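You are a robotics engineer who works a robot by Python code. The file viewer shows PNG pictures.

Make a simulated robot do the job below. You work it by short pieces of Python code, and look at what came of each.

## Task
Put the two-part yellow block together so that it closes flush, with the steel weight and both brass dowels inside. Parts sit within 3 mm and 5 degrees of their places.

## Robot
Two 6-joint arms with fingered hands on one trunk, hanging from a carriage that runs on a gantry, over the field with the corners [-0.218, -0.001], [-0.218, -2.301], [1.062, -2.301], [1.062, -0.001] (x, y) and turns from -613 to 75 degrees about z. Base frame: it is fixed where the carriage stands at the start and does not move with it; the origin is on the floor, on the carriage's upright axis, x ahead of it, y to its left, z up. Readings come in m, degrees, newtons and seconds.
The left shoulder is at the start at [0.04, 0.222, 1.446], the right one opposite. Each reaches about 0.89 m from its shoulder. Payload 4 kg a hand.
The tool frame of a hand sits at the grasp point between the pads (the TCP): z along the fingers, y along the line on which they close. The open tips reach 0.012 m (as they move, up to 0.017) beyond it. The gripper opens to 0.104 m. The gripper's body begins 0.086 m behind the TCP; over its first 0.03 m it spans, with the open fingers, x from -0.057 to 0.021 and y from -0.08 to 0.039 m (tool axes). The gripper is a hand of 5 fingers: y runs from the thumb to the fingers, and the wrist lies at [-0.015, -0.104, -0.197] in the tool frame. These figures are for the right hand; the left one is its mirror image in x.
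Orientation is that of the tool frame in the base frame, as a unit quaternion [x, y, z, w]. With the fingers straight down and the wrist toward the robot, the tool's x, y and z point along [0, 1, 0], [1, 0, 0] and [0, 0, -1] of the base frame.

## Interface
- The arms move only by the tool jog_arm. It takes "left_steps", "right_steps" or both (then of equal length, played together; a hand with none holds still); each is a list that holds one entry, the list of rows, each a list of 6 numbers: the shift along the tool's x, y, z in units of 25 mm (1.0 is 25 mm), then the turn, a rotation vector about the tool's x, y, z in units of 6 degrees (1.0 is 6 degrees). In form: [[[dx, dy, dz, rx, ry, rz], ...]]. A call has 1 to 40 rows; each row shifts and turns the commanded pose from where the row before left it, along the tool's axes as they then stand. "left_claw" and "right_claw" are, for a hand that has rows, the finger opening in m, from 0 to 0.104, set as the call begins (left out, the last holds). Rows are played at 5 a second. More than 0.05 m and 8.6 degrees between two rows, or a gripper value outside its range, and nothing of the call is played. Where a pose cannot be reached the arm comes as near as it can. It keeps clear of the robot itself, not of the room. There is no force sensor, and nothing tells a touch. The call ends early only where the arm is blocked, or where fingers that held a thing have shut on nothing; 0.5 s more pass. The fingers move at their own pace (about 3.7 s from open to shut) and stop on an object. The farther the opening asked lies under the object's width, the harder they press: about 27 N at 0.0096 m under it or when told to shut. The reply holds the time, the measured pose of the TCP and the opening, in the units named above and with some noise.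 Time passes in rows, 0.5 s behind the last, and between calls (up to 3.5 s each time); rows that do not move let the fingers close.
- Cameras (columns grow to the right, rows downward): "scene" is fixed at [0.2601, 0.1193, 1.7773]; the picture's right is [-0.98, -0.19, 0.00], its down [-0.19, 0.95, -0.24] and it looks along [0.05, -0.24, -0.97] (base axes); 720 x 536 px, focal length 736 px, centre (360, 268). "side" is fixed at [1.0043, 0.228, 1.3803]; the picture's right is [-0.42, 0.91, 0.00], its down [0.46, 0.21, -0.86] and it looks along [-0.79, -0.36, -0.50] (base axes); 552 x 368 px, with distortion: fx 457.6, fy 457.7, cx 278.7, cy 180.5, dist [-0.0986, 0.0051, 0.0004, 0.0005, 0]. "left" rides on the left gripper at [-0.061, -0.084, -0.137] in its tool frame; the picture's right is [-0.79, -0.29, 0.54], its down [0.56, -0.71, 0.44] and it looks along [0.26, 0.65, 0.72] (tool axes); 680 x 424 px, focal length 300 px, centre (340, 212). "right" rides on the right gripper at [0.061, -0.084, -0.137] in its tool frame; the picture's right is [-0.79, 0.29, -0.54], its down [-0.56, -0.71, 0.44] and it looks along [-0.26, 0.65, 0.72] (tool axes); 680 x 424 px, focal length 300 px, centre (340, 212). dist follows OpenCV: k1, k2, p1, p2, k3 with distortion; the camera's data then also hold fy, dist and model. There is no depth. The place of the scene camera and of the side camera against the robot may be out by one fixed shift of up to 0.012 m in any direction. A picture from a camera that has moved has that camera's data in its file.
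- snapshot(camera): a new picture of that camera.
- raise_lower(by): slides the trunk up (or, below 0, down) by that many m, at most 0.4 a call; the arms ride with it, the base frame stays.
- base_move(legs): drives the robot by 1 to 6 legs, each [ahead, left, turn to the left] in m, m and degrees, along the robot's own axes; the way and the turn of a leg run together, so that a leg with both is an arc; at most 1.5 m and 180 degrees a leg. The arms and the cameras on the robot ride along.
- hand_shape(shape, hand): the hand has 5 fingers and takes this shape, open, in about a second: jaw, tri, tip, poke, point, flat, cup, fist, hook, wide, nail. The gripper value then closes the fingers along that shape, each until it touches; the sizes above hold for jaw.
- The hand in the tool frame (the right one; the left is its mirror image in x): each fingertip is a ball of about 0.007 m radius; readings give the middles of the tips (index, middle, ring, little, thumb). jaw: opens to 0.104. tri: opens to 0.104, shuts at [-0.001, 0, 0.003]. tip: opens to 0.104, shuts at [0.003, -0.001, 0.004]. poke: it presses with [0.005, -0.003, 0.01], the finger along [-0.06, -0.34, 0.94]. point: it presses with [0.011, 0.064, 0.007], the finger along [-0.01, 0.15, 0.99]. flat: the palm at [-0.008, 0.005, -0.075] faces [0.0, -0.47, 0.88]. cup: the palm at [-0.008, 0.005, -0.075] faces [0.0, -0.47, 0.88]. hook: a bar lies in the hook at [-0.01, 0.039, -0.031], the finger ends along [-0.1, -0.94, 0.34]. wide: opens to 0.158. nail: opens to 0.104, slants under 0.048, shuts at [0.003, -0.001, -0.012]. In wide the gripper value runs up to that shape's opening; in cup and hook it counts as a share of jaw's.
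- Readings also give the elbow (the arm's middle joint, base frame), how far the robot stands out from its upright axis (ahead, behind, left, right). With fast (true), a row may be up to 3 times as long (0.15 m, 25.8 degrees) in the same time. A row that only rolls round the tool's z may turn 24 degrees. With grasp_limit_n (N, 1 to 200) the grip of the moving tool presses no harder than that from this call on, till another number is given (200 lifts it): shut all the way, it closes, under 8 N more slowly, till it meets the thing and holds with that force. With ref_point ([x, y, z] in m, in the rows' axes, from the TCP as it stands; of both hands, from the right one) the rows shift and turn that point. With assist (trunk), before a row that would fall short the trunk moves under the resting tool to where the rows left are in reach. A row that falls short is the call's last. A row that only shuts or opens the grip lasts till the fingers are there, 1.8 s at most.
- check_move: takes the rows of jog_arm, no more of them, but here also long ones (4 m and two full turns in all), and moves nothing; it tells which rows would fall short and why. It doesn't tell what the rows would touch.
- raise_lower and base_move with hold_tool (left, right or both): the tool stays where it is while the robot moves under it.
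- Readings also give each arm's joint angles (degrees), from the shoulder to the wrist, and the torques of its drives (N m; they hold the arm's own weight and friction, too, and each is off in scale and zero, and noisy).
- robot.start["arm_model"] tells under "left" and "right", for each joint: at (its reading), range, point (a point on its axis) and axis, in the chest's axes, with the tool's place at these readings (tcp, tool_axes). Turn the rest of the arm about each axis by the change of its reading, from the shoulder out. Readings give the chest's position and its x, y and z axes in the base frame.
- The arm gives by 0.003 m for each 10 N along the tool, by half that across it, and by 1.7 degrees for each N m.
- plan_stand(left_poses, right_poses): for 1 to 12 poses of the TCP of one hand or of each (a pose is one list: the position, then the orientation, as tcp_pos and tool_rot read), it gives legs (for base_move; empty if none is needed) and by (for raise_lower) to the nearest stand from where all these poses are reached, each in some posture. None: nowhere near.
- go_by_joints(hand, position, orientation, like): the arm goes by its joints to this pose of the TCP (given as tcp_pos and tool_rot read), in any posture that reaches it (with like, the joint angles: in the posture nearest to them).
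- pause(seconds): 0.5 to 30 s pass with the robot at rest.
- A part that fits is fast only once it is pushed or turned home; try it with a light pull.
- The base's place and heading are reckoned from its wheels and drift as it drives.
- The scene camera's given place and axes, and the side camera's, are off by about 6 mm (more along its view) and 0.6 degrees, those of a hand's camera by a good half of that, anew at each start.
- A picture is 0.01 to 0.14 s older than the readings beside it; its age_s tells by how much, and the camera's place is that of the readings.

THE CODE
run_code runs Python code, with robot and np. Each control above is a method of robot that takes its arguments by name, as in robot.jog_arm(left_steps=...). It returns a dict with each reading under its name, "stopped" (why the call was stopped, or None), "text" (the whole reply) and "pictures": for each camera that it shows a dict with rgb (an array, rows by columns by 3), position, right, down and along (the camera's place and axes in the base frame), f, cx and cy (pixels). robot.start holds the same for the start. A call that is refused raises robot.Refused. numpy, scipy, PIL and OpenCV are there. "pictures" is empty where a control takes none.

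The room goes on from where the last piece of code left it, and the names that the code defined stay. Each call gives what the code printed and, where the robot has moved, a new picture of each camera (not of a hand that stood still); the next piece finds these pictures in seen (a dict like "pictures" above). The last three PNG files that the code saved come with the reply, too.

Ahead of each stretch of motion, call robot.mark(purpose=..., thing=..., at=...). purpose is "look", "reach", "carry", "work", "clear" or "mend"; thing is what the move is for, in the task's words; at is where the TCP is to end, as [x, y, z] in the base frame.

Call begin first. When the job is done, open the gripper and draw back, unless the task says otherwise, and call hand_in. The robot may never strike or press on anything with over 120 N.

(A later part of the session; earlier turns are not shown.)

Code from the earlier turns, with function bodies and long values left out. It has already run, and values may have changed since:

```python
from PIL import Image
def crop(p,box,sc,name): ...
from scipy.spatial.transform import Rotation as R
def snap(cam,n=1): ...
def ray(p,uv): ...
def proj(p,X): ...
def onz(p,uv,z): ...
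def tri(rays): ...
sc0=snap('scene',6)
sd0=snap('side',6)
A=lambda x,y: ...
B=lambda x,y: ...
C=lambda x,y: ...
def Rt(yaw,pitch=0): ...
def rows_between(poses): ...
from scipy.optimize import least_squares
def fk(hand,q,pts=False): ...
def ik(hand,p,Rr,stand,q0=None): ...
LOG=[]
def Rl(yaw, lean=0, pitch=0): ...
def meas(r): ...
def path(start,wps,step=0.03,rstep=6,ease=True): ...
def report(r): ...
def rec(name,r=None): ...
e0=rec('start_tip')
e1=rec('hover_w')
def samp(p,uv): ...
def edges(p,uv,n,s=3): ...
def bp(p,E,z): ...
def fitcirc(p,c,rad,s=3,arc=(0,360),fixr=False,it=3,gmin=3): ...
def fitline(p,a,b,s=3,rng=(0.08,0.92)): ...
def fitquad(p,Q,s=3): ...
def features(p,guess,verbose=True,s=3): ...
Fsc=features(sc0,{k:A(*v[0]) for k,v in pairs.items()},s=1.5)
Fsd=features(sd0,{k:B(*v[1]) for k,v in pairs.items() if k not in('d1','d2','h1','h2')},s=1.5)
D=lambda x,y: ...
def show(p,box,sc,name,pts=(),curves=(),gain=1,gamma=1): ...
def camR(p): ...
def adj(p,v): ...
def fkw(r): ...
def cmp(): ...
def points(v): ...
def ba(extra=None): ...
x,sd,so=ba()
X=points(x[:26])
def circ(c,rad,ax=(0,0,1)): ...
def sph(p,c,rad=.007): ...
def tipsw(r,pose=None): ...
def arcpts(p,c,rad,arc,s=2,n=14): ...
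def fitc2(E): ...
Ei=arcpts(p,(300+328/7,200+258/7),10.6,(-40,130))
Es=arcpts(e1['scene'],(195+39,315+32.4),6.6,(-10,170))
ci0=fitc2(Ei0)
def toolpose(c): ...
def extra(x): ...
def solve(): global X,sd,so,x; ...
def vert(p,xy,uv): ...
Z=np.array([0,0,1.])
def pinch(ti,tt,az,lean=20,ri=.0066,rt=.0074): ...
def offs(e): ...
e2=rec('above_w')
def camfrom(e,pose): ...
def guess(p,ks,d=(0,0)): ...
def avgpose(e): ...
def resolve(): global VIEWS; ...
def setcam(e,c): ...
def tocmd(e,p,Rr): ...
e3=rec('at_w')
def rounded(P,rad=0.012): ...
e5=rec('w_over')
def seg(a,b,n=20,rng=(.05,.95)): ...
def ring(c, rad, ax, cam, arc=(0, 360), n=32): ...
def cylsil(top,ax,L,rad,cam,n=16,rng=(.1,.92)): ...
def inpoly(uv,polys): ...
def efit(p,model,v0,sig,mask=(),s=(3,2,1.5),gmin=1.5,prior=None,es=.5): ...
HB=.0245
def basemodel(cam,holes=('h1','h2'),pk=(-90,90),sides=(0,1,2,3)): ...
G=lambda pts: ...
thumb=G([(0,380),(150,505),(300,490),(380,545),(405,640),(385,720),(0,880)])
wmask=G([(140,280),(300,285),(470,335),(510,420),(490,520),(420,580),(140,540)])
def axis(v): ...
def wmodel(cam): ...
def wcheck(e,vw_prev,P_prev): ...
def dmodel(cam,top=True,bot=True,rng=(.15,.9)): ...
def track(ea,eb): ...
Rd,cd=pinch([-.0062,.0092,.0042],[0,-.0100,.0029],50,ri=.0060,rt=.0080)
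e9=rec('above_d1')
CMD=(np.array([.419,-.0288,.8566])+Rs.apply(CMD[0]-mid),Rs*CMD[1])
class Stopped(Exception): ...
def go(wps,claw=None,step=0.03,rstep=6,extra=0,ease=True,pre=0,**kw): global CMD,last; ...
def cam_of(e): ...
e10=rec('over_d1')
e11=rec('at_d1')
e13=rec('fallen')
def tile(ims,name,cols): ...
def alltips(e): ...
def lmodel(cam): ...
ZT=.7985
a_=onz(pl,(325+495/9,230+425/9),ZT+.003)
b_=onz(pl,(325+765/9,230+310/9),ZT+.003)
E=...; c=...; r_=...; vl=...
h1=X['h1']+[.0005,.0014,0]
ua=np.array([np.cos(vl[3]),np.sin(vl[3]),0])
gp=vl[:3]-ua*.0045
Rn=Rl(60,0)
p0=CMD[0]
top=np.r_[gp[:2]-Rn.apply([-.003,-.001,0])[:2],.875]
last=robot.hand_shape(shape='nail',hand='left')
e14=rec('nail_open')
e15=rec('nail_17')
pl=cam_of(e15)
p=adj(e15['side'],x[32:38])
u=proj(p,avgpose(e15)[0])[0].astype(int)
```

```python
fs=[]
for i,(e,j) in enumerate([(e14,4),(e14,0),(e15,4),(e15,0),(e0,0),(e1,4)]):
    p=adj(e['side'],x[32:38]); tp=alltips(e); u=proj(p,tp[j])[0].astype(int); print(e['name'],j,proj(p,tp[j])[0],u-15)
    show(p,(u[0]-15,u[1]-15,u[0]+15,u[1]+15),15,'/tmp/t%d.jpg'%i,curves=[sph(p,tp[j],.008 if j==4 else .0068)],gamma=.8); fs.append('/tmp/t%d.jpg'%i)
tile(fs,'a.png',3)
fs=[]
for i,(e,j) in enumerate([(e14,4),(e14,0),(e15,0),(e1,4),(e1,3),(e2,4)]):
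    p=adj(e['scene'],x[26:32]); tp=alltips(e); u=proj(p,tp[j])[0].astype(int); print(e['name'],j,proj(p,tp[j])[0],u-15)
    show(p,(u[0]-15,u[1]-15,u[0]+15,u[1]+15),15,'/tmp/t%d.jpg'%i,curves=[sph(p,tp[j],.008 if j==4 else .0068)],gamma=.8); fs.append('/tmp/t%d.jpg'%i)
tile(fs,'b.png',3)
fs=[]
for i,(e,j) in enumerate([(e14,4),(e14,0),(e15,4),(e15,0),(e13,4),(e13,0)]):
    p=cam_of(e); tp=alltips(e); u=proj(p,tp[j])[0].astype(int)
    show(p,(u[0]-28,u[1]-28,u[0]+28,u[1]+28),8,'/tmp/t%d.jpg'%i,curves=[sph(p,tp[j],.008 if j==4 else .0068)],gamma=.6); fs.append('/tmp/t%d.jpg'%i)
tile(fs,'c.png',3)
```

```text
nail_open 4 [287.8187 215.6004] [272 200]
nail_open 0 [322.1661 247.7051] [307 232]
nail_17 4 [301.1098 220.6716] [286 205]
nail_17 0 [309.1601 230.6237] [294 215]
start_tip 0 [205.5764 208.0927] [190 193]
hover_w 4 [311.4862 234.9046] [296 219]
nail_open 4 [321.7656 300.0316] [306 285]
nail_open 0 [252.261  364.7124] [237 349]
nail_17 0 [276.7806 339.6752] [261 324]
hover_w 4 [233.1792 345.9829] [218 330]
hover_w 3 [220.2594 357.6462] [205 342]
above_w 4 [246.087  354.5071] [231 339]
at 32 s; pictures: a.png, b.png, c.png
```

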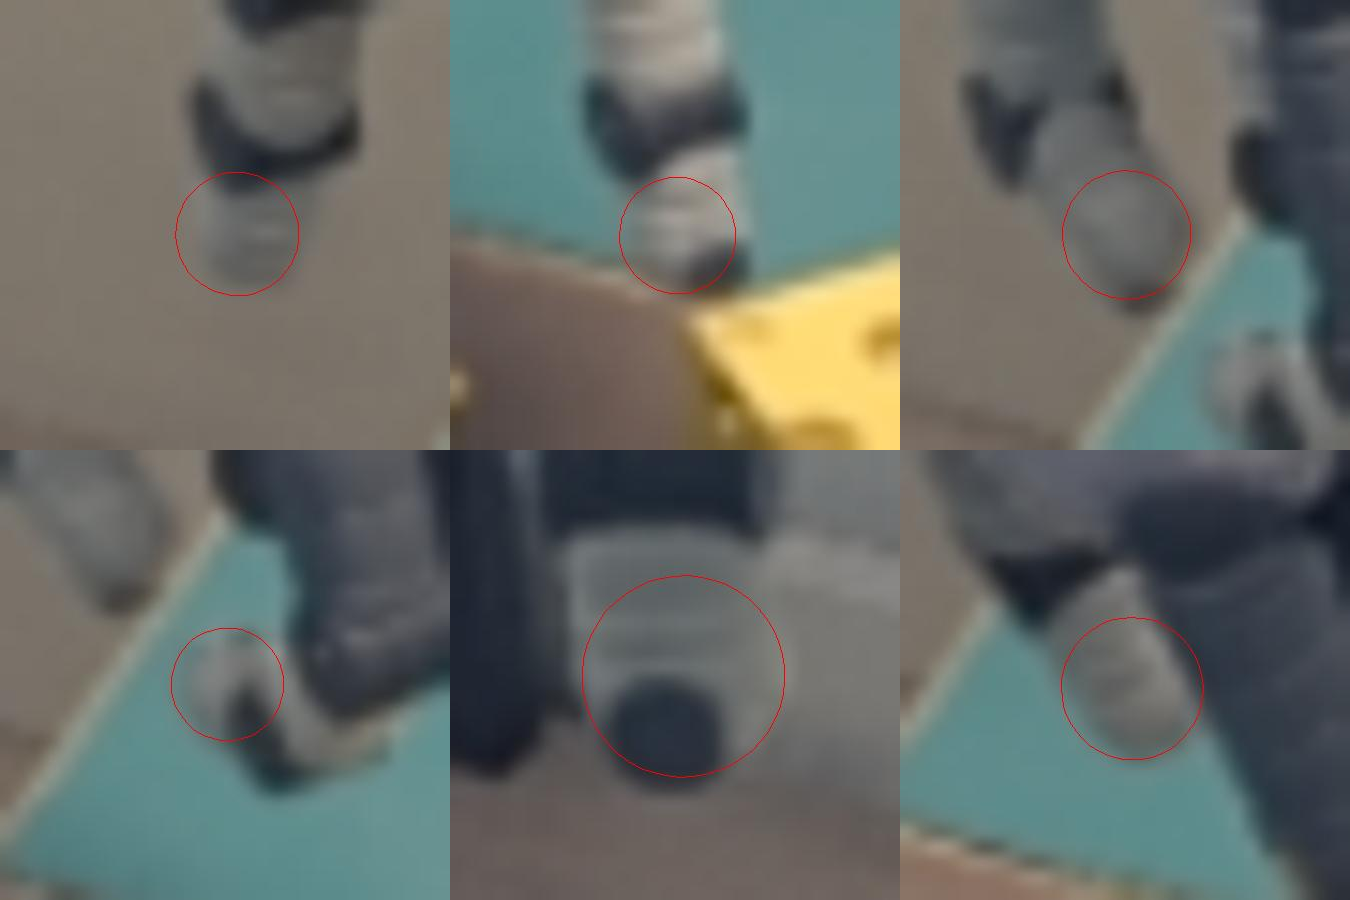

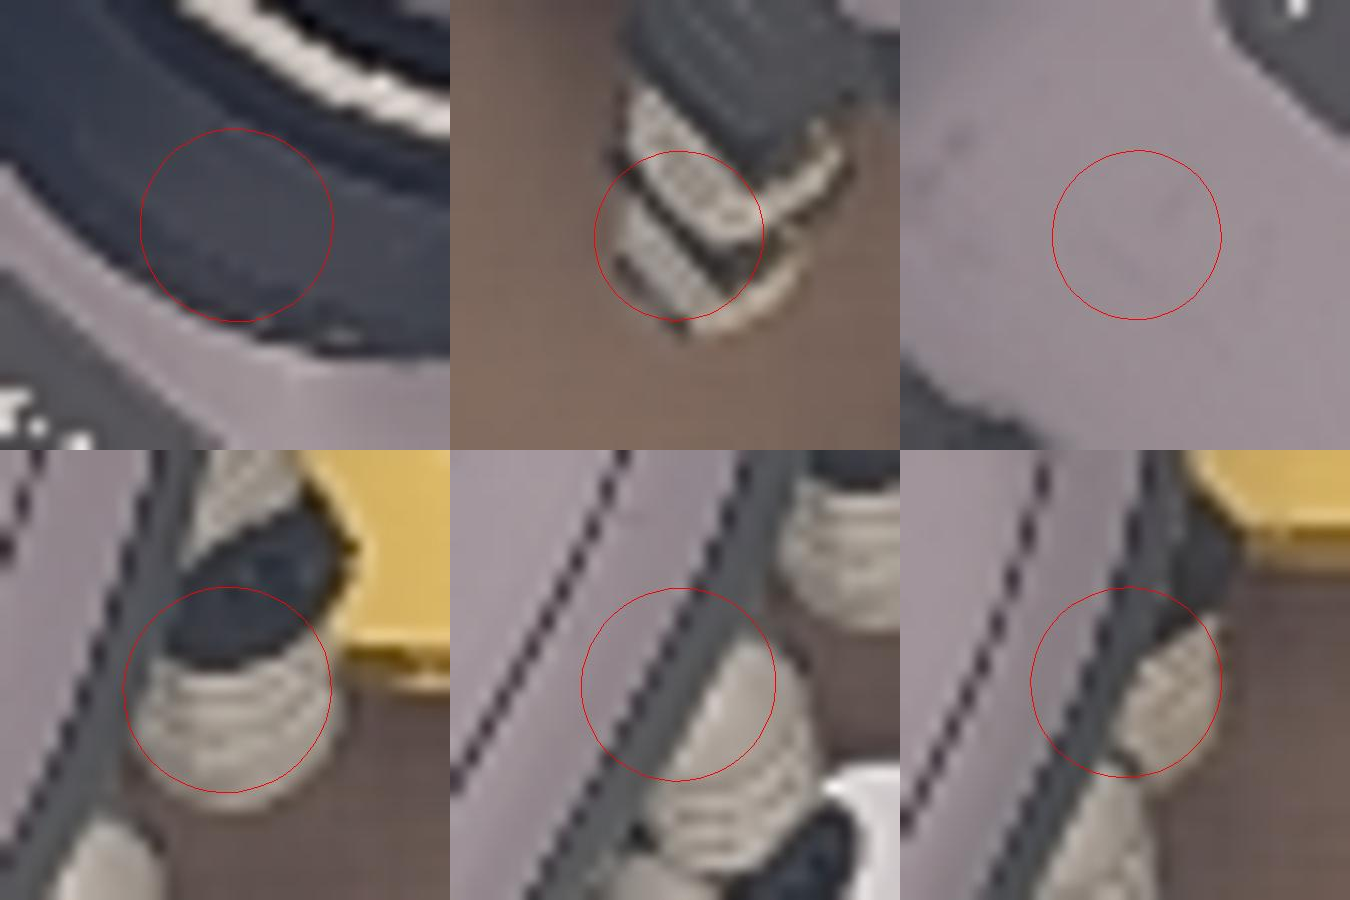

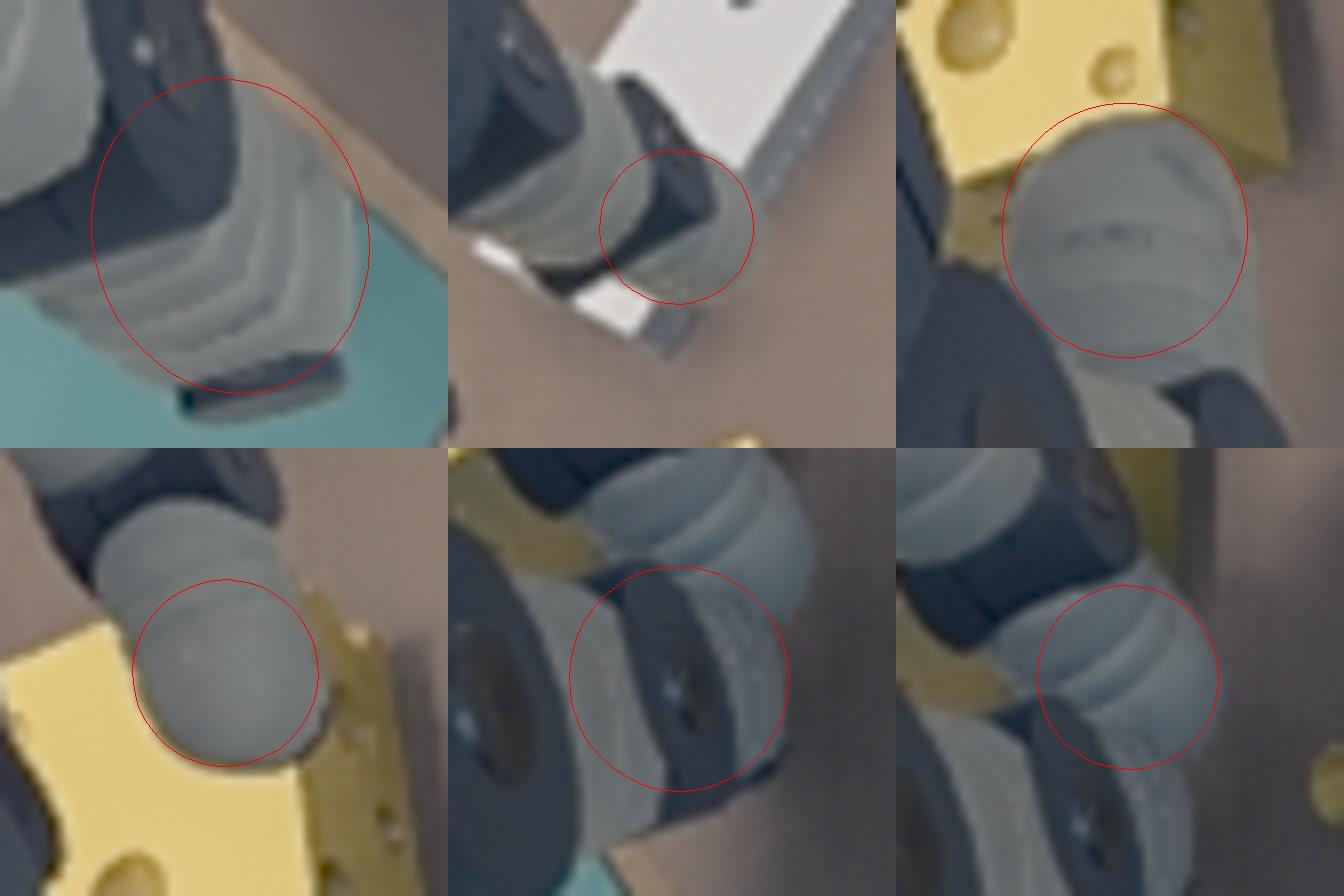

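```python
BK=['b1','b2','b3','b4','h1','h2','pk']; PK=['p1','p2','p3','p4']
def rigid(keys,v,Xs=None):
    Xs=Xs or X; c=np.mean([Xs[k] for k in keys[:4]],0); Rr=R.from_rotvec(v[3:6]); return {k:c+v[:3]+Rr.apply(Xs[k]-c) for k in keys},Rr.apply(Z)
def base6(cam,holes=('h1','h2'),Xs=None):
    def m(v):
        Y,up=rigid(BK,v,Xs)
        return [seg(Y['b%d'%(i+1)],Y['b%d'%((i+1)%4+1)],30) for i in range(4)]+[seg(Y['b1'],Y['b1']-up*HB,10,(.1,.9))]+[ring(Y[k],v[6],up,cam,n=20) for k in holes]
    return m
def plate6(v):
    Y,up=rigid(PK,v); return [seg(Y[PK[i]],Y[PK[(i+1)%4]],30) for i in range(4)]
OBS=[]
fs=[]
for e in LOG:
    if e['name'] in('start_tip','w_released','grip_d1','grip_w'): continue
    p=cam_of(e); F=dict(e.get('F',{})); cur=[]
    if e['name'] in('w_over','w_rim'):
        v,_,E,r_,c=efit(p,base6(p,('h1',)),[0]*6+[.0031],[.003]*3+[.01]*3+[.0003],[thumb,wmask]); Y,_=rigid(BK,v); F.update({k:proj(p,Y[k])[0] for k in BK[:5]}); cur+=c
    if e['name'] in('above_d1','over_d1','at_d1','fallen','nail_open','nail_17'):
        v,_,E,r_,c=efit(p,base6(p),[.0005,.001,0,0,0,0,.0031],[.003]*3+[.01,.01,.03,.0003]); Y,_=rigid(BK,v); F.update({'B'+k:proj(p,Y[k])[0] for k in BK[:6]}); cur+=c; print(e['name'],v*1000,r_)
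    if e['name'] in('above_d1','over_d1','at_d1','fallen'):
        v,_,E,r_,c=efit(p,plate6,[0]*6,[.004]*3+[.02]*3,s=(2,1.5,1.2)); Y,_=rigid(PK,v); F.update({k:proj(p,Y[k])[0] for k in PK}); cur+=c; print('   plate',v*1000,r_)
    if e['name'] in('w_over','w_rim','w_in','over_d1','at_d1'):
        v,_,E,r_,c=efit(p,dmodel(p),np.r_[.362,-.0104,.822,0,0,.0029,.0232],[.002,.002,.0002,1e-4,1e-4,.0002,.0005]); F['d1']=proj(p,v[:3])[0]; cur+=c
    if e['name'] in('fallen','nail_17','nail_open'):
        v,_,E,r_,c=efit(p,lmodel(p),vl,[.002,.002,1e-4,.1,1e-4,.0003,.001]); F['dl']=proj(p,v[:3])[0]; cur+=c; print('   lying',v,r_)
    if len(F)>2: OBS.append((e,F))
    if e['name'] in('above_d1','at_d1','nail_open','nail_17'):
        show(p,(320,60,530,320),3,'/tmp/t%d.jpg'%len(fs),curves=cur,gamma=.7); fs.append('/tmp/t%d.jpg'%len(fs))
tile(fs,'a.png',2)
TIPOBS=[('left',e0,0,ci0[:2],.7),('left',e1,0,fitc2(Ei)[:2],.7),('scene',e1,4,fitc2(Es)[:2],.8),
 ('side',e14,4,np.array([272+255/15,200+232/15]),.5),('side',e14,0,np.array([307+(692-450)/15,232+236/15]),.5),
 ('side',e15,4,np.array([286+(1132-900)/15,205+236/15]),.5),('side',e15,0,np.array([294+238/15,215+(686-450)/15]),.6),
 ('side',e0,0,np.array([190+(666-450)/15,193+(680-450)/15]),.9),('side',e1,4,np.array([296+(1138-900)/15,219+(692-450)/15]),.5),
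 ('scene',e14,0,np.array([237+(705-450)/15,349+243/15]),.7)]
for e,arc in[(e3,(-30,150)),(e9,(-20,150)),(e10,(-20,150)),(e11,(-20,150)),(e14,(-40,110)),(e15,(60,190))]:
    p=cam_of(e); t=alltips(e)[0]; u=proj(p,t)[0]; rr=.0066*300.2/np.linalg.norm(t-p['position'])
    E=arcpts(p,u,rr,arc,s=2,n=20); so_=least_squares(lambda v:np.linalg.norm(E-v,axis=1)-rr,u,loss='soft_l1',f_scale=.2); print(e['name'],so_.x-u); TIPOBS.append(('left',e,0,so_.x,.8))
def points2(x):
    Y=points(x[:26]); YB,_=rigid(BK,np.r_[x[44:46],0,0,0,x[46]],Y); Y.update({'B'+k:v for k,v in YB.items()}); Y['dl']=x[47:50]; return Y
def ba2(freef=False,tips=True):
    n=len(OBS); CAM=[camfrom(e,avgpose(e)) for e,F in OBS]
    TP=[(cam,camfrom(e,avgpose(e)) if cam=='left' else e[cam],alltips(e)[i],uv,sg) for cam,e,i,uv,sg in TIPOBS if tips or cam=='left']
    def f(x):
        Y=points2(x); out=[]
        def L(p,v): q=adj(p,v); q['f']=p['f']*(1+x[50]); return q
        cams=[(adj(sc0,x[26:32]),Fsc,.15),(adj(sd0,x[32:38]),Fsd,.3)]+[(L(CAM[i],x[38:44]+x[51+6*i:57+6*i]),OBS[i][1],.2) for i in range(n)]
        for p,F,sg in cams: out.append(((proj(p,np.array([Y[k] for k in F]))-np.array(list(F.values())))/sg).ravel())
        out+=[x[26:29]/.02,x[29:32]/.02,x[32:35]/.02,x[35:38]/.02,x[38:41]/[.005,.005,.02],x[41:44]/.007,[(x[17]-x[0]+.001)/.002,(x[2]-.05)/.001,x[50]/(.02 if freef else 1e-5),(x[49]-x[0]+.0215)/.001]]
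        for i in range(n):
            d=x[51+6*i:57+6*i]; out+=[(d[:3]+np.cross(d[3:],[0,.035,.17]))/.0005,d[3:]/.0015]
        for cam,p,t,uv,sg in TP:
            q=L(p,x[38:44]) if cam=='left' else adj(p,x[26:32] if cam=='scene' else x[32:38]); out.append((proj(q,t)[0]-uv)/sg)
        return np.concatenate(out)
    so=least_squares(f,np.r_[x[:44],0,0,0,vl[:3],0,np.zeros(6*n)],loss='soft_l1',f_scale=2,x_scale=1e-3,max_nfev=25)
    sd=np.sqrt(np.diag(np.linalg.inv(so.jac.T@so.jac))); y=so.x; Y=points2(y)
    print('cost',so.cost,len(so.fun),'size',y[2],sd[2],'f',y[50],sd[50],'yaw',np.degrees(y[[5,9,46]]),'\n mount',y[38:44]*1000,sd[38:44]*1000,'\n',{k:Y[k] for k in['pk','Bpk','d1','d2','dl','t']}); print(so.fun[-2*len(TP):].round(1))
    return y
y1=ba2(); print((y1[51:].reshape(-1,6)*1000).round(1)); y2=ba2(True); y3=ba2(False,False)
```

```text
above_d1 [ 0.4453  1.4848 -0.2745  2.4001 -2.5505 -1.7237  3.0769] 0.0998338305729667
   plate [ 0.7357  1.0745 -0.2284  8.8647 -1.0925 -0.5095] 0.09233767395554417
over_d1 [ 0.7846  0.9163  0.6778  0.447  -3.6757 -5.4274  3.049 ] 0.09856690421810199
   plate [1.2555 0.2491 0.7523 7.191  2.1988 5.9222] 0.049049440984654115
at_d1 [ 1.2131  0.6036  0.3034  1.6864 -3.7418 -4.2662  3.0685] 0.09628475635666488
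   plate [ 1.7601 -0.0837  0.2991  6.3176 -0.8235  2.3338] 0.09113101383191191
fallen [ 1.3059  0.7129  0.3901  1.2065 -0.3856 -0.3374  3.0674] 0.09527641246473705
   plate [ 1.7388 -0.0805  0.4333  7.122   0.3341  3.5808] 0.08626097773500777
   lying [ 0.3747 -0.0236  0.8015 -0.7173  0.      0.003   0.0237] 0.18079803899656996
nail_open [ 1.8817  0.7852 -0.6767  1.8865 -4.089  -1.9861  3.0112] 0.09381698425630791
   lying [ 0.3736 -0.0272  0.8015 -0.7143  0.      0.003   0.0232] 0.11286452515401674
nail_17 [ 1.2427  0.8468 -0.3237  1.6944 -2.2071 -1.3992  3.03  ] 0.09381133838047824
   lying [ 0.3746 -0.0238  0.8015 -0.7152  0.      0.0027  0.023 ] 0.11333478086722545
at_w [ 1.0875 -0.728 ]
above_d1 [-0.0175  0.4984]
over_d1 [0.3665 1.2031]
at_d1 [-0.1306  0.8828]
nail_open [1.095  0.2018]
nail_17 [0.097  1.1008]
cost 86.2195048330727 388 size 0.04880730545196016 0.00014815553841717832 f 6.343243758790985e-08 9.999961978212764e-06 yaw [ 7.4533 46.6353 -0.1241] 
 mount [-1.6007 -3.2296 -7.3799 -5.3876 -1.0016 -0.6154] [0.3082 0.4946 0.6736 2.4137 1.4147 1.7946] 
 {'pk': array([ 0.4265, -0.03  ,  0.8247]), 'Bpk': array([ 0.426 , -0.0296,  0.8247]), 'd1': array([ 0.3633, -0.0123,  0.8242]), 'd2': array([0.3716, 0.1128, 0.8242]), 'dl': array([ 0.375 , -0.0256,  0.8041]), 't': array([0.3643, 0.0474, 0.8247])}
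[ 1.1  0.9 -0.2 -0.   0.8 -0.3 -1.3  0.  -0.4  0.4  0.5 -0.2 -0.1 -0.1 -0.1 -0.2  0.5 -0.2 -1.   0.8 -0.9  1.5  0.4  0.  -0.  -0.8  0.6 -0.4 -1.   0.   0.3
 -0.7]
[[ 0.1 -0.1  0.3 -0.2  0.6 -0.4]
 [ 0.1 -0.7 -0.  -0.2 -0.7 -0.4]
 [-0.2 -0.4 -0.2  0.1  0.4  0.1]
 [ 0.2  0.   0.4  0.6 -0.3  0.2]
 [ 0.1  0.1  0.2  0.1 -0.2 -0.4]
 [-0.2 -0.2 -0.6  0.6  0.7  0.4]
 [ 0.3  0.  -0.1 -0.6  0.2 -0. ]
 [-0.3  0.1  0.1 -0.7 -0.5 -0.3]
 [-0.3  0.3 -0.  -0.1 -0.1  0.2]
 [-0.2  0.5 -0.   0.7 -0.5  1.7]
 [ 0.1  0.1 -0.  -0.4  0.4 -0.9]]
cost 85.34652658855774 388 size 0.048807544389996294 0.0001477865268114045 f 0.00275443651878395 0.0020881229604975257 yaw [ 7.4182 46.6019 -0.0943] 
 mount [-1.6553 -3.2199 -7.7806 -5.4061 -0.6331 -0.3992] [0.311  0.4959 0.7386 2.4131 1.439  1.8023] 
 {'pk': array([ 0.4264, -0.03  ,  0.8247]), 'Bpk': array([ 0.426 , -0.0296,  0.8247]), 'd1': array([ 0.3634, -0.0123,  0.8242]), 'd2': array([0.3717, 0.1128, 0.8242]), 'dl': array([ 0.3751, -0.0256,  0.8042]), 't': array([0.3643, 0.0474, 0.8247])}
[ 1.   0.8 -0.2 -0.   1.1 -0.4 -1.3  0.  -0.4  0.4  0.5 -0.2 -0.1 -0.1 -0.1 -0.2  0.5 -0.2 -0.8  0.8 -1.   1.5  0.4  0.  -0.  -0.8  0.6 -0.4 -1.  -0.   0.3
 -0.7]
cost 83.5020201948803 372 size 0.04875566243483293 0.0001623858135542891 f 6.375091989789231e-08 9.999970420781694e-06 yaw [ 7.4431 46.6251 -0.1247] 
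 mount [-1.6106 -3.1525 -6.8491 -5.2517 -0.8786 -0.5284] [0.3255 0.5509 1.332  2.674  1.4879 1.9895] 
 {'pk': array([ 0.4264, -0.0297,  0.8245]), 'Bpk': array([ 0.4259, -0.0293,  0.8245]), 'd1': array([ 0.3633, -0.012 ,  0.824 ]), 'd2': array([0.3716, 0.113 , 0.824 ]), 'dl': array([ 0.375 , -0.0253,  0.804 ]), 't': array([0.3643, 0.0477, 0.8245])}
[ 1.   0.7 -0.2 -0.  -0.9  1.5  0.5  0.1 -0.  -0.8  0.6 -0.4 -1.  -0.1  0.2 -0.7]
at 32 s; pictures: a.png
```

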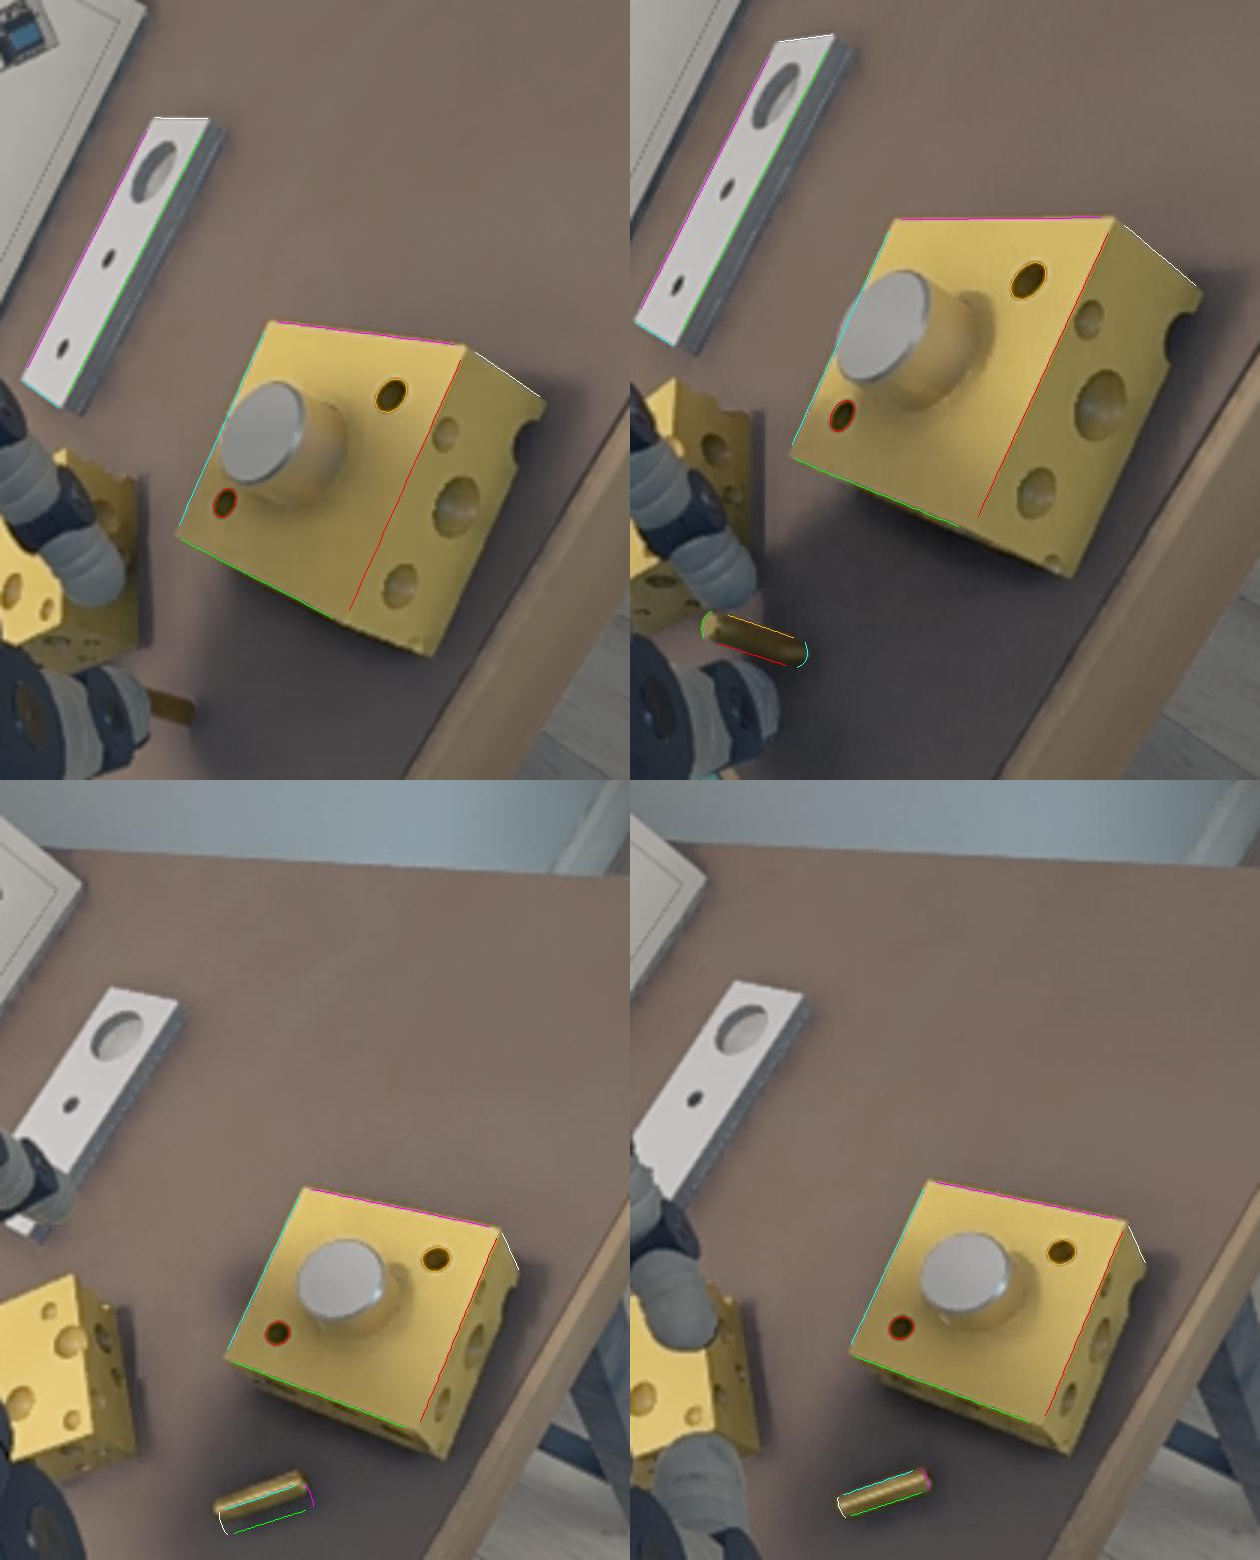

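```python
for e,F in OBS:
    if e['name']=='nail_open': F.pop('dl',None)
x=y1.copy(); y=ba2(); x=y.copy(); Y=points2(y); X={k:v for k,v in Y.items() if k[0]!='B'}
for k in BK: X[k]=Y['B'+k]
print({k:X[k] for k in BK})
p=cam_of(e11)
print('foot b1',vert(p,X['b1'],(320+(1203-630)/3,60+290/3)),'foot b2',vert(p,X['b2'],(320+(1072-630)/3,60+578/3)))
p=cam_of(e3); print('foot b1',vert(p,Y['b1'],(300+1067/5,210+695/5)))
HB=.024; ZT=X['pk'][2]-HB
for e in(e13,e15):
    p=cam_of(e); v,_,E,r_,c=efit(p,lmodel(p),np.r_[X['dl'][:2],ZT+.0029,vl[3],0,.0029,.023],[.002,.002,1e-4,.1,1e-4,.0003,.001],s=(1.5,1.2)); print(v,r_)
vl=v.copy(); vl[:2]=X['dl'][:2]
for e in(e10,e5):
    p=cam_of(e); v,_,E,r_,c=efit(p,dmodel(p),np.r_[X['d1'],0,0,.0029,.023],[.002,.002,.0002,1e-4,1e-4,.0004,.001]); print(v)
```

```text
cost 35.73896299194726 386 size 0.048788244501373174 0.00014771515471784764 f 6.22644855930115e-08 9.999958795966675e-06 yaw [ 7.4693 46.6503 -0.1235] 
 mount [-1.578  -3.2647 -7.3263 -5.5899 -1.1193 -0.7953] [0.3077 0.4931 0.6726 2.4063 1.4131 1.7927] 
 {'pk': array([ 0.4265, -0.03  ,  0.8247]), 'Bpk': array([ 0.426 , -0.0296,  0.8247]), 'd1': array([ 0.3634, -0.0124,  0.8242]), 'd2': array([0.3716, 0.1127, 0.8242]), 'dl': array([ 0.3748, -0.0244,  0.8031]), 't': array([0.3643, 0.0474, 0.8247])}
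[ 1.1  0.9 -0.2 -0.   0.8 -0.3 -1.2  0.  -0.4  0.4  0.6 -0.3 -0.  -0.1 -0.1 -0.2  0.5 -0.2 -1.   0.9 -1.   1.5  0.4  0.1 -0.  -0.8  0.6 -0.4 -1.   0.   0.3
 -0.7]
{'b1': array([ 0.4533, -0.0507,  0.8247]), 'b2': array([ 0.4049, -0.0569,  0.8247]), 'b3': array([ 0.3987, -0.0085,  0.8247]), 'b4': array([ 0.447 , -0.0023,  0.8247]), 'h1': array([ 0.4416, -0.0417,  0.8247]), 'h2': array([ 0.4103, -0.0175,  0.8247]), 'pk': array([ 0.426 , -0.0296,  0.8247])}
foot b1 [ 0.4538 -0.0509  0.8008] foot b2 [ 0.4055 -0.0569  0.7999]
foot b1 [ 0.4536 -0.0512  0.8004]
[ 0.3749 -0.0246  0.8036 -0.7127  0.      0.0029  0.0219] 0.1451904481831611
[ 0.3747 -0.0243  0.8036 -0.7132  0.      0.0027  0.0226] 0.11088276435159516
[ 0.3632 -0.0118  0.8242  0.      0.      0.0028  0.0231]
[ 0.363  -0.0125  0.8242  0.      0.      0.0029  0.0227]
at 32 s; pictures: none, as the robot has not moved
```

```python
def toolcam(e):
    return adj(camfrom(e,(np.zeros(3),R.identity())),x[38:44])
def onx(e,uv,xx):
    o,d=ray(toolcam(e),uv); return o+d*(xx-o[0])/d[0]
print('mid PIP',onx(e15,(297.5,212.5),.0015),'mid DIP',onx(e15,(310,254),.002))
print('idx DIP',onx(e15,(270+405/6,190+118/6),-.016),'thumb IP',onx(e15,(270+533/6,190+820/6),-.010),'thumb MCP',onx(e15,(270+345/6,190+800/6),-.011))
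ua=np.array([np.cos(vl[3]),np.sin(vl[3]),0]); gp=vl[:3]-ua*.005
Rn=Rl(64,0); cn=np.array([-.0033,-.0007,0]); gn=np.r_[(gp-Rn.apply(cn))[:2],ZT-.003]
for k in['t1','t2','t4','b3','b2']: print(k,Rn.inv().apply(X[k]-gn))
```

```text
mid PIP [ 0.0015  0.032  -0.0318] mid DIP [ 0.002   0.0029 -0.0299]
idx DIP [-0.016   0.0307 -0.0152] thumb IP [-0.01   -0.0422 -0.0279] thumb MCP [-0.011  -0.0458 -0.0538]
t1 [ 0.0168  0.0274 -0.027 ]
t2 [ 0.0633  0.0419 -0.027 ]
t4 [ 0.0022  0.0739 -0.027 ]
b3 [-0.0226  0.0227 -0.027 ]
b2 [-0.0494 -0.018  -0.027 ]
at 32 s; pictures: none, as the robot has not moved
```

```python
an=np.array([-.0066,.032,0]);an/=np.linalg.norm(an)
Rn=Rt(56)*R.from_rotvec(an*np.radians(5)); gp=vl[:3]-ua*.0053
cn=np.array([-.0035,-.0007,-.0065]); gn=gp-Rn.apply(cn); print(gn)
for k in['t1','t4','b3']: print(k,Rn.inv().apply(X[k]-gn),Rn.inv().apply(X[k]-Z*.012-gn))
OFF=avgpose(e15)[0]-CMD[0]; print(OFF)
robot.mark(purpose='mend',thing='toppled brass dowel',at=[float(v) for v in gn])
go([(gn-OFF+Z*.035,Rn),(gn-OFF+Z*.007,Rn)],step=.013)
e16=rec('nail_low'); pl=cam_of(e16); P=avgpose(e16)
v,_,E,r_,c=efit(pl,lmodel(pl),vl,[.002,.002,1e-4,.05,1e-4,.0003,.001],s=(2,1.5,1.2)); print(v,r_,'off',P[0]-CMD[0])
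print('pinch centre',P[0]+P[1].apply(cn),'wanted',v[:3]-ua*.0053)
show(pl,(280,190,420,340),7,'a.png',curves=c+[sph(pl,t) for t in tipsw(last,P)],gamma=.6)
show(e16['side'],(270,215,370,295),11,'b.png',gamma=.7)
```

```text
[ 0.3679 -0.018   0.7975]
t1 [ 0.0217  0.0246 -0.0251] [ 0.0207  0.0244 -0.0131]
t4 [ 0.0138  0.0728 -0.0249] [ 0.0127  0.0725 -0.013 ]
b3 [-0.0178  0.0255 -0.0284] [-0.0188  0.0253 -0.0165]
[0.0001 0.0006 0.0004]
t 33.9 stopped None tcp [ 0.3668 -0.0162  0.8051] err mm [-1.    2.41  1.02] rot err [-0.07 -0.25 -0.12] open 0.0178
 tips [[-0.0075, 0.0154, -0.012], [0.0106, -0.0042, -0.0471], [0.0263, -0.0066, -0.0559], [0.0426, -0.01, -0.0626], [-0.0009, -0.0169, -0.013]] q [-20.9, 11.2, 0.0, 87.1, -21.8, -37.2, 46.4] tau [1.63, 3.27, -0.06, 6.02, -1.2, 0.49, -0.01] chest [0.2754, -0.5275, 1.4468]
[ 0.3741 -0.024   0.8036 -0.7044 -0.      0.0021  0.0233] 0.11070621552164524 off [-0.0005  0.0017  0.0011]
pinch centre [ 0.3702 -0.0199  0.8113] wanted [ 0.3701 -0.0205  0.8036]
at 34 s; pictures: scene, left, side, a.png, b.png
```

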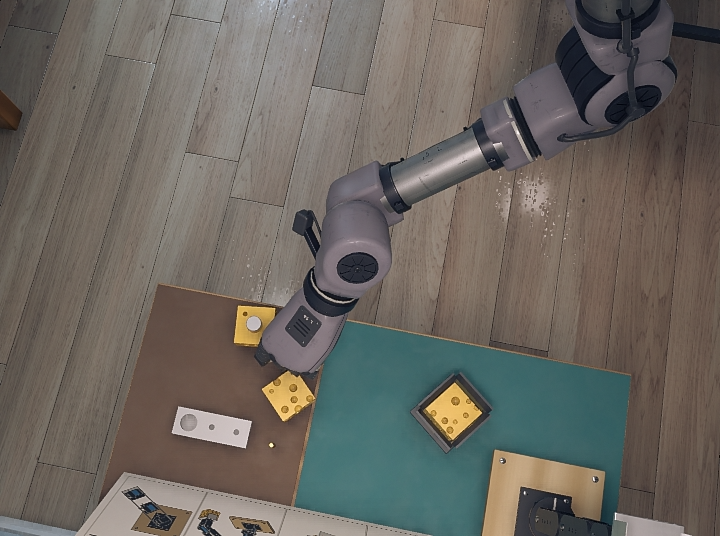

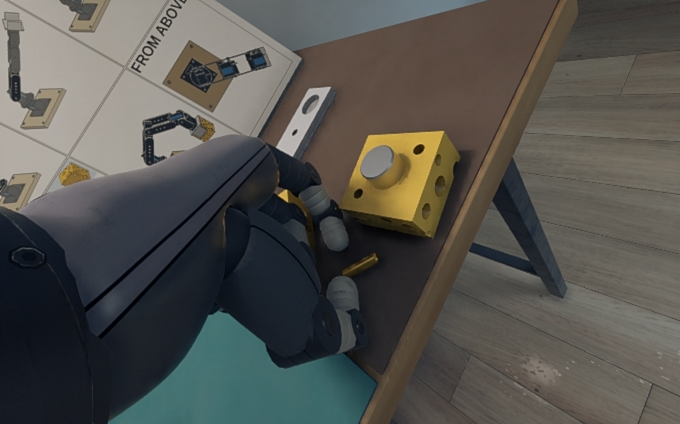

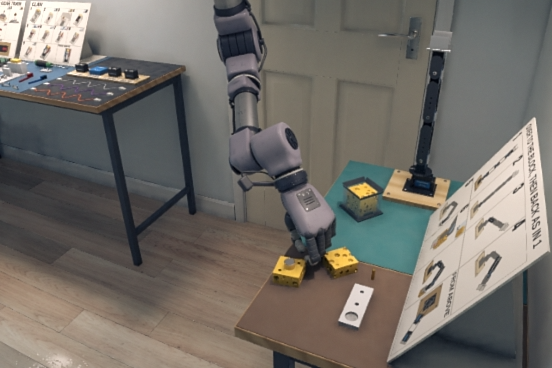

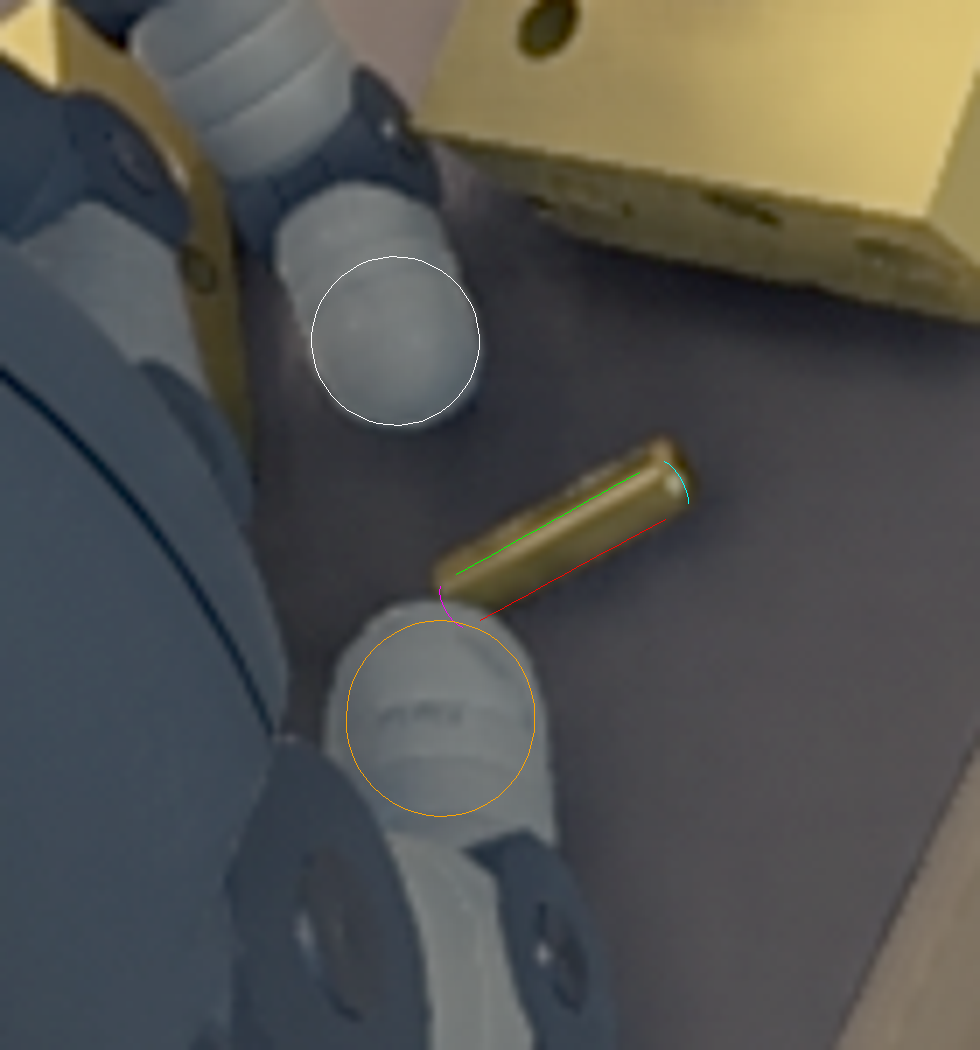

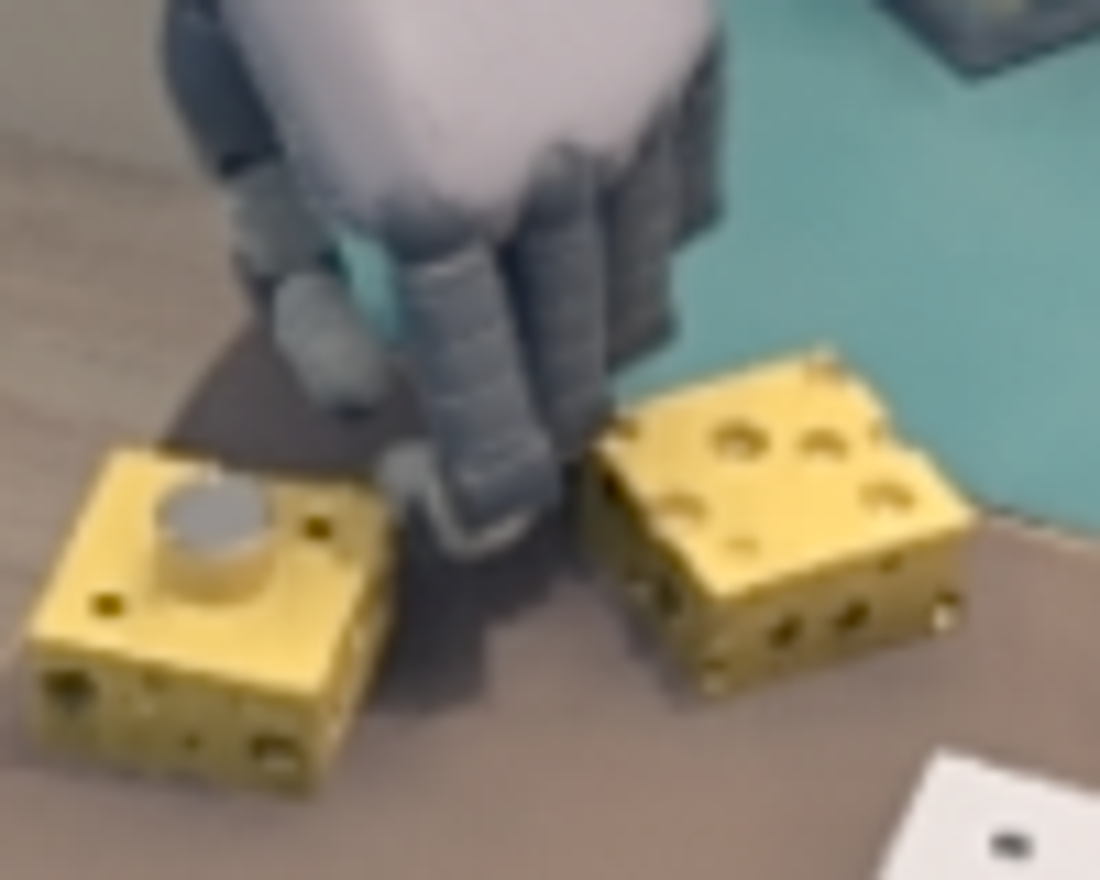

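```python
go([(CMD[0]+[.0007,0,-.0078],Rn)],step=.003)
e17=rec('nail_down'); pl=cam_of(e17); P=avgpose(e17)
v,_,E,r_,c=efit(pl,lmodel(pl),np.r_[.3748,-.0234,vl[2:5],.0029,.023],[.002,.002,1e-4,.05,1e-4,.00005,.0003],s=(1.5,1.2)); print(v,r_,'off',P[0]-CMD[0])
print('pinch centre',P[0]+P[1].apply(cn),'wanted',v[:3]-ua*.0053)
for e in(e16,e17):
    p=cam_of(e); vb,_,E,r_,cb=efit(p,base6(p),[0]*6+[.003],[.003]*3+[.003,.003,.03,.0003]); print(vb*1000,r_)
show(pl,(280,190,420,340),7,'a.png',curves=c+[sph(pl,t) for t in tipsw(last,P)],gamma=.6)
show(e17['side'],(270,215,370,295),11,'b.png',gamma=.7)
```

```text
t 35.0 stopped None tcp [ 0.3681 -0.018   0.796 ] err mm [-0.4   0.61 -0.28] rot err [-0.04 -0.14 -0.12] open 0.0178
 tips [[-0.0075, 0.0154, -0.012], [0.0106, -0.0042, -0.0471], [0.0263, -0.0066, -0.0559], [0.0426, -0.01, -0.0626], [-0.0009, -0.0169, -0.013]] q [-20.2, 10.9, 0.0, 84.9, -22.8, -35.8, 47.1] tau [2.37, 3.0, -0.05, 5.79, -1.11, 0.48, -0.07] chest [0.2754, -0.5275, 1.4468]
[ 0.375  -0.0248  0.8036 -0.6999  0.      0.0029  0.0228] 0.16051226508297511 off [-0.0004  0.0008  0.0005]
pinch centre [ 0.3709 -0.0207  0.803 ] wanted [ 0.371  -0.0213  0.8036]
[ 0.1133  1.0273  0.5067  0.6158 -0.5509  2.2564  3.017 ] 0.09680571900814436
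[ 0.2508  0.192  -0.2874  0.7401  0.4405  0.2826  3.0131] 0.09780583629391523
at 35 s; pictures: scene, left, side, a.png, b.png
```

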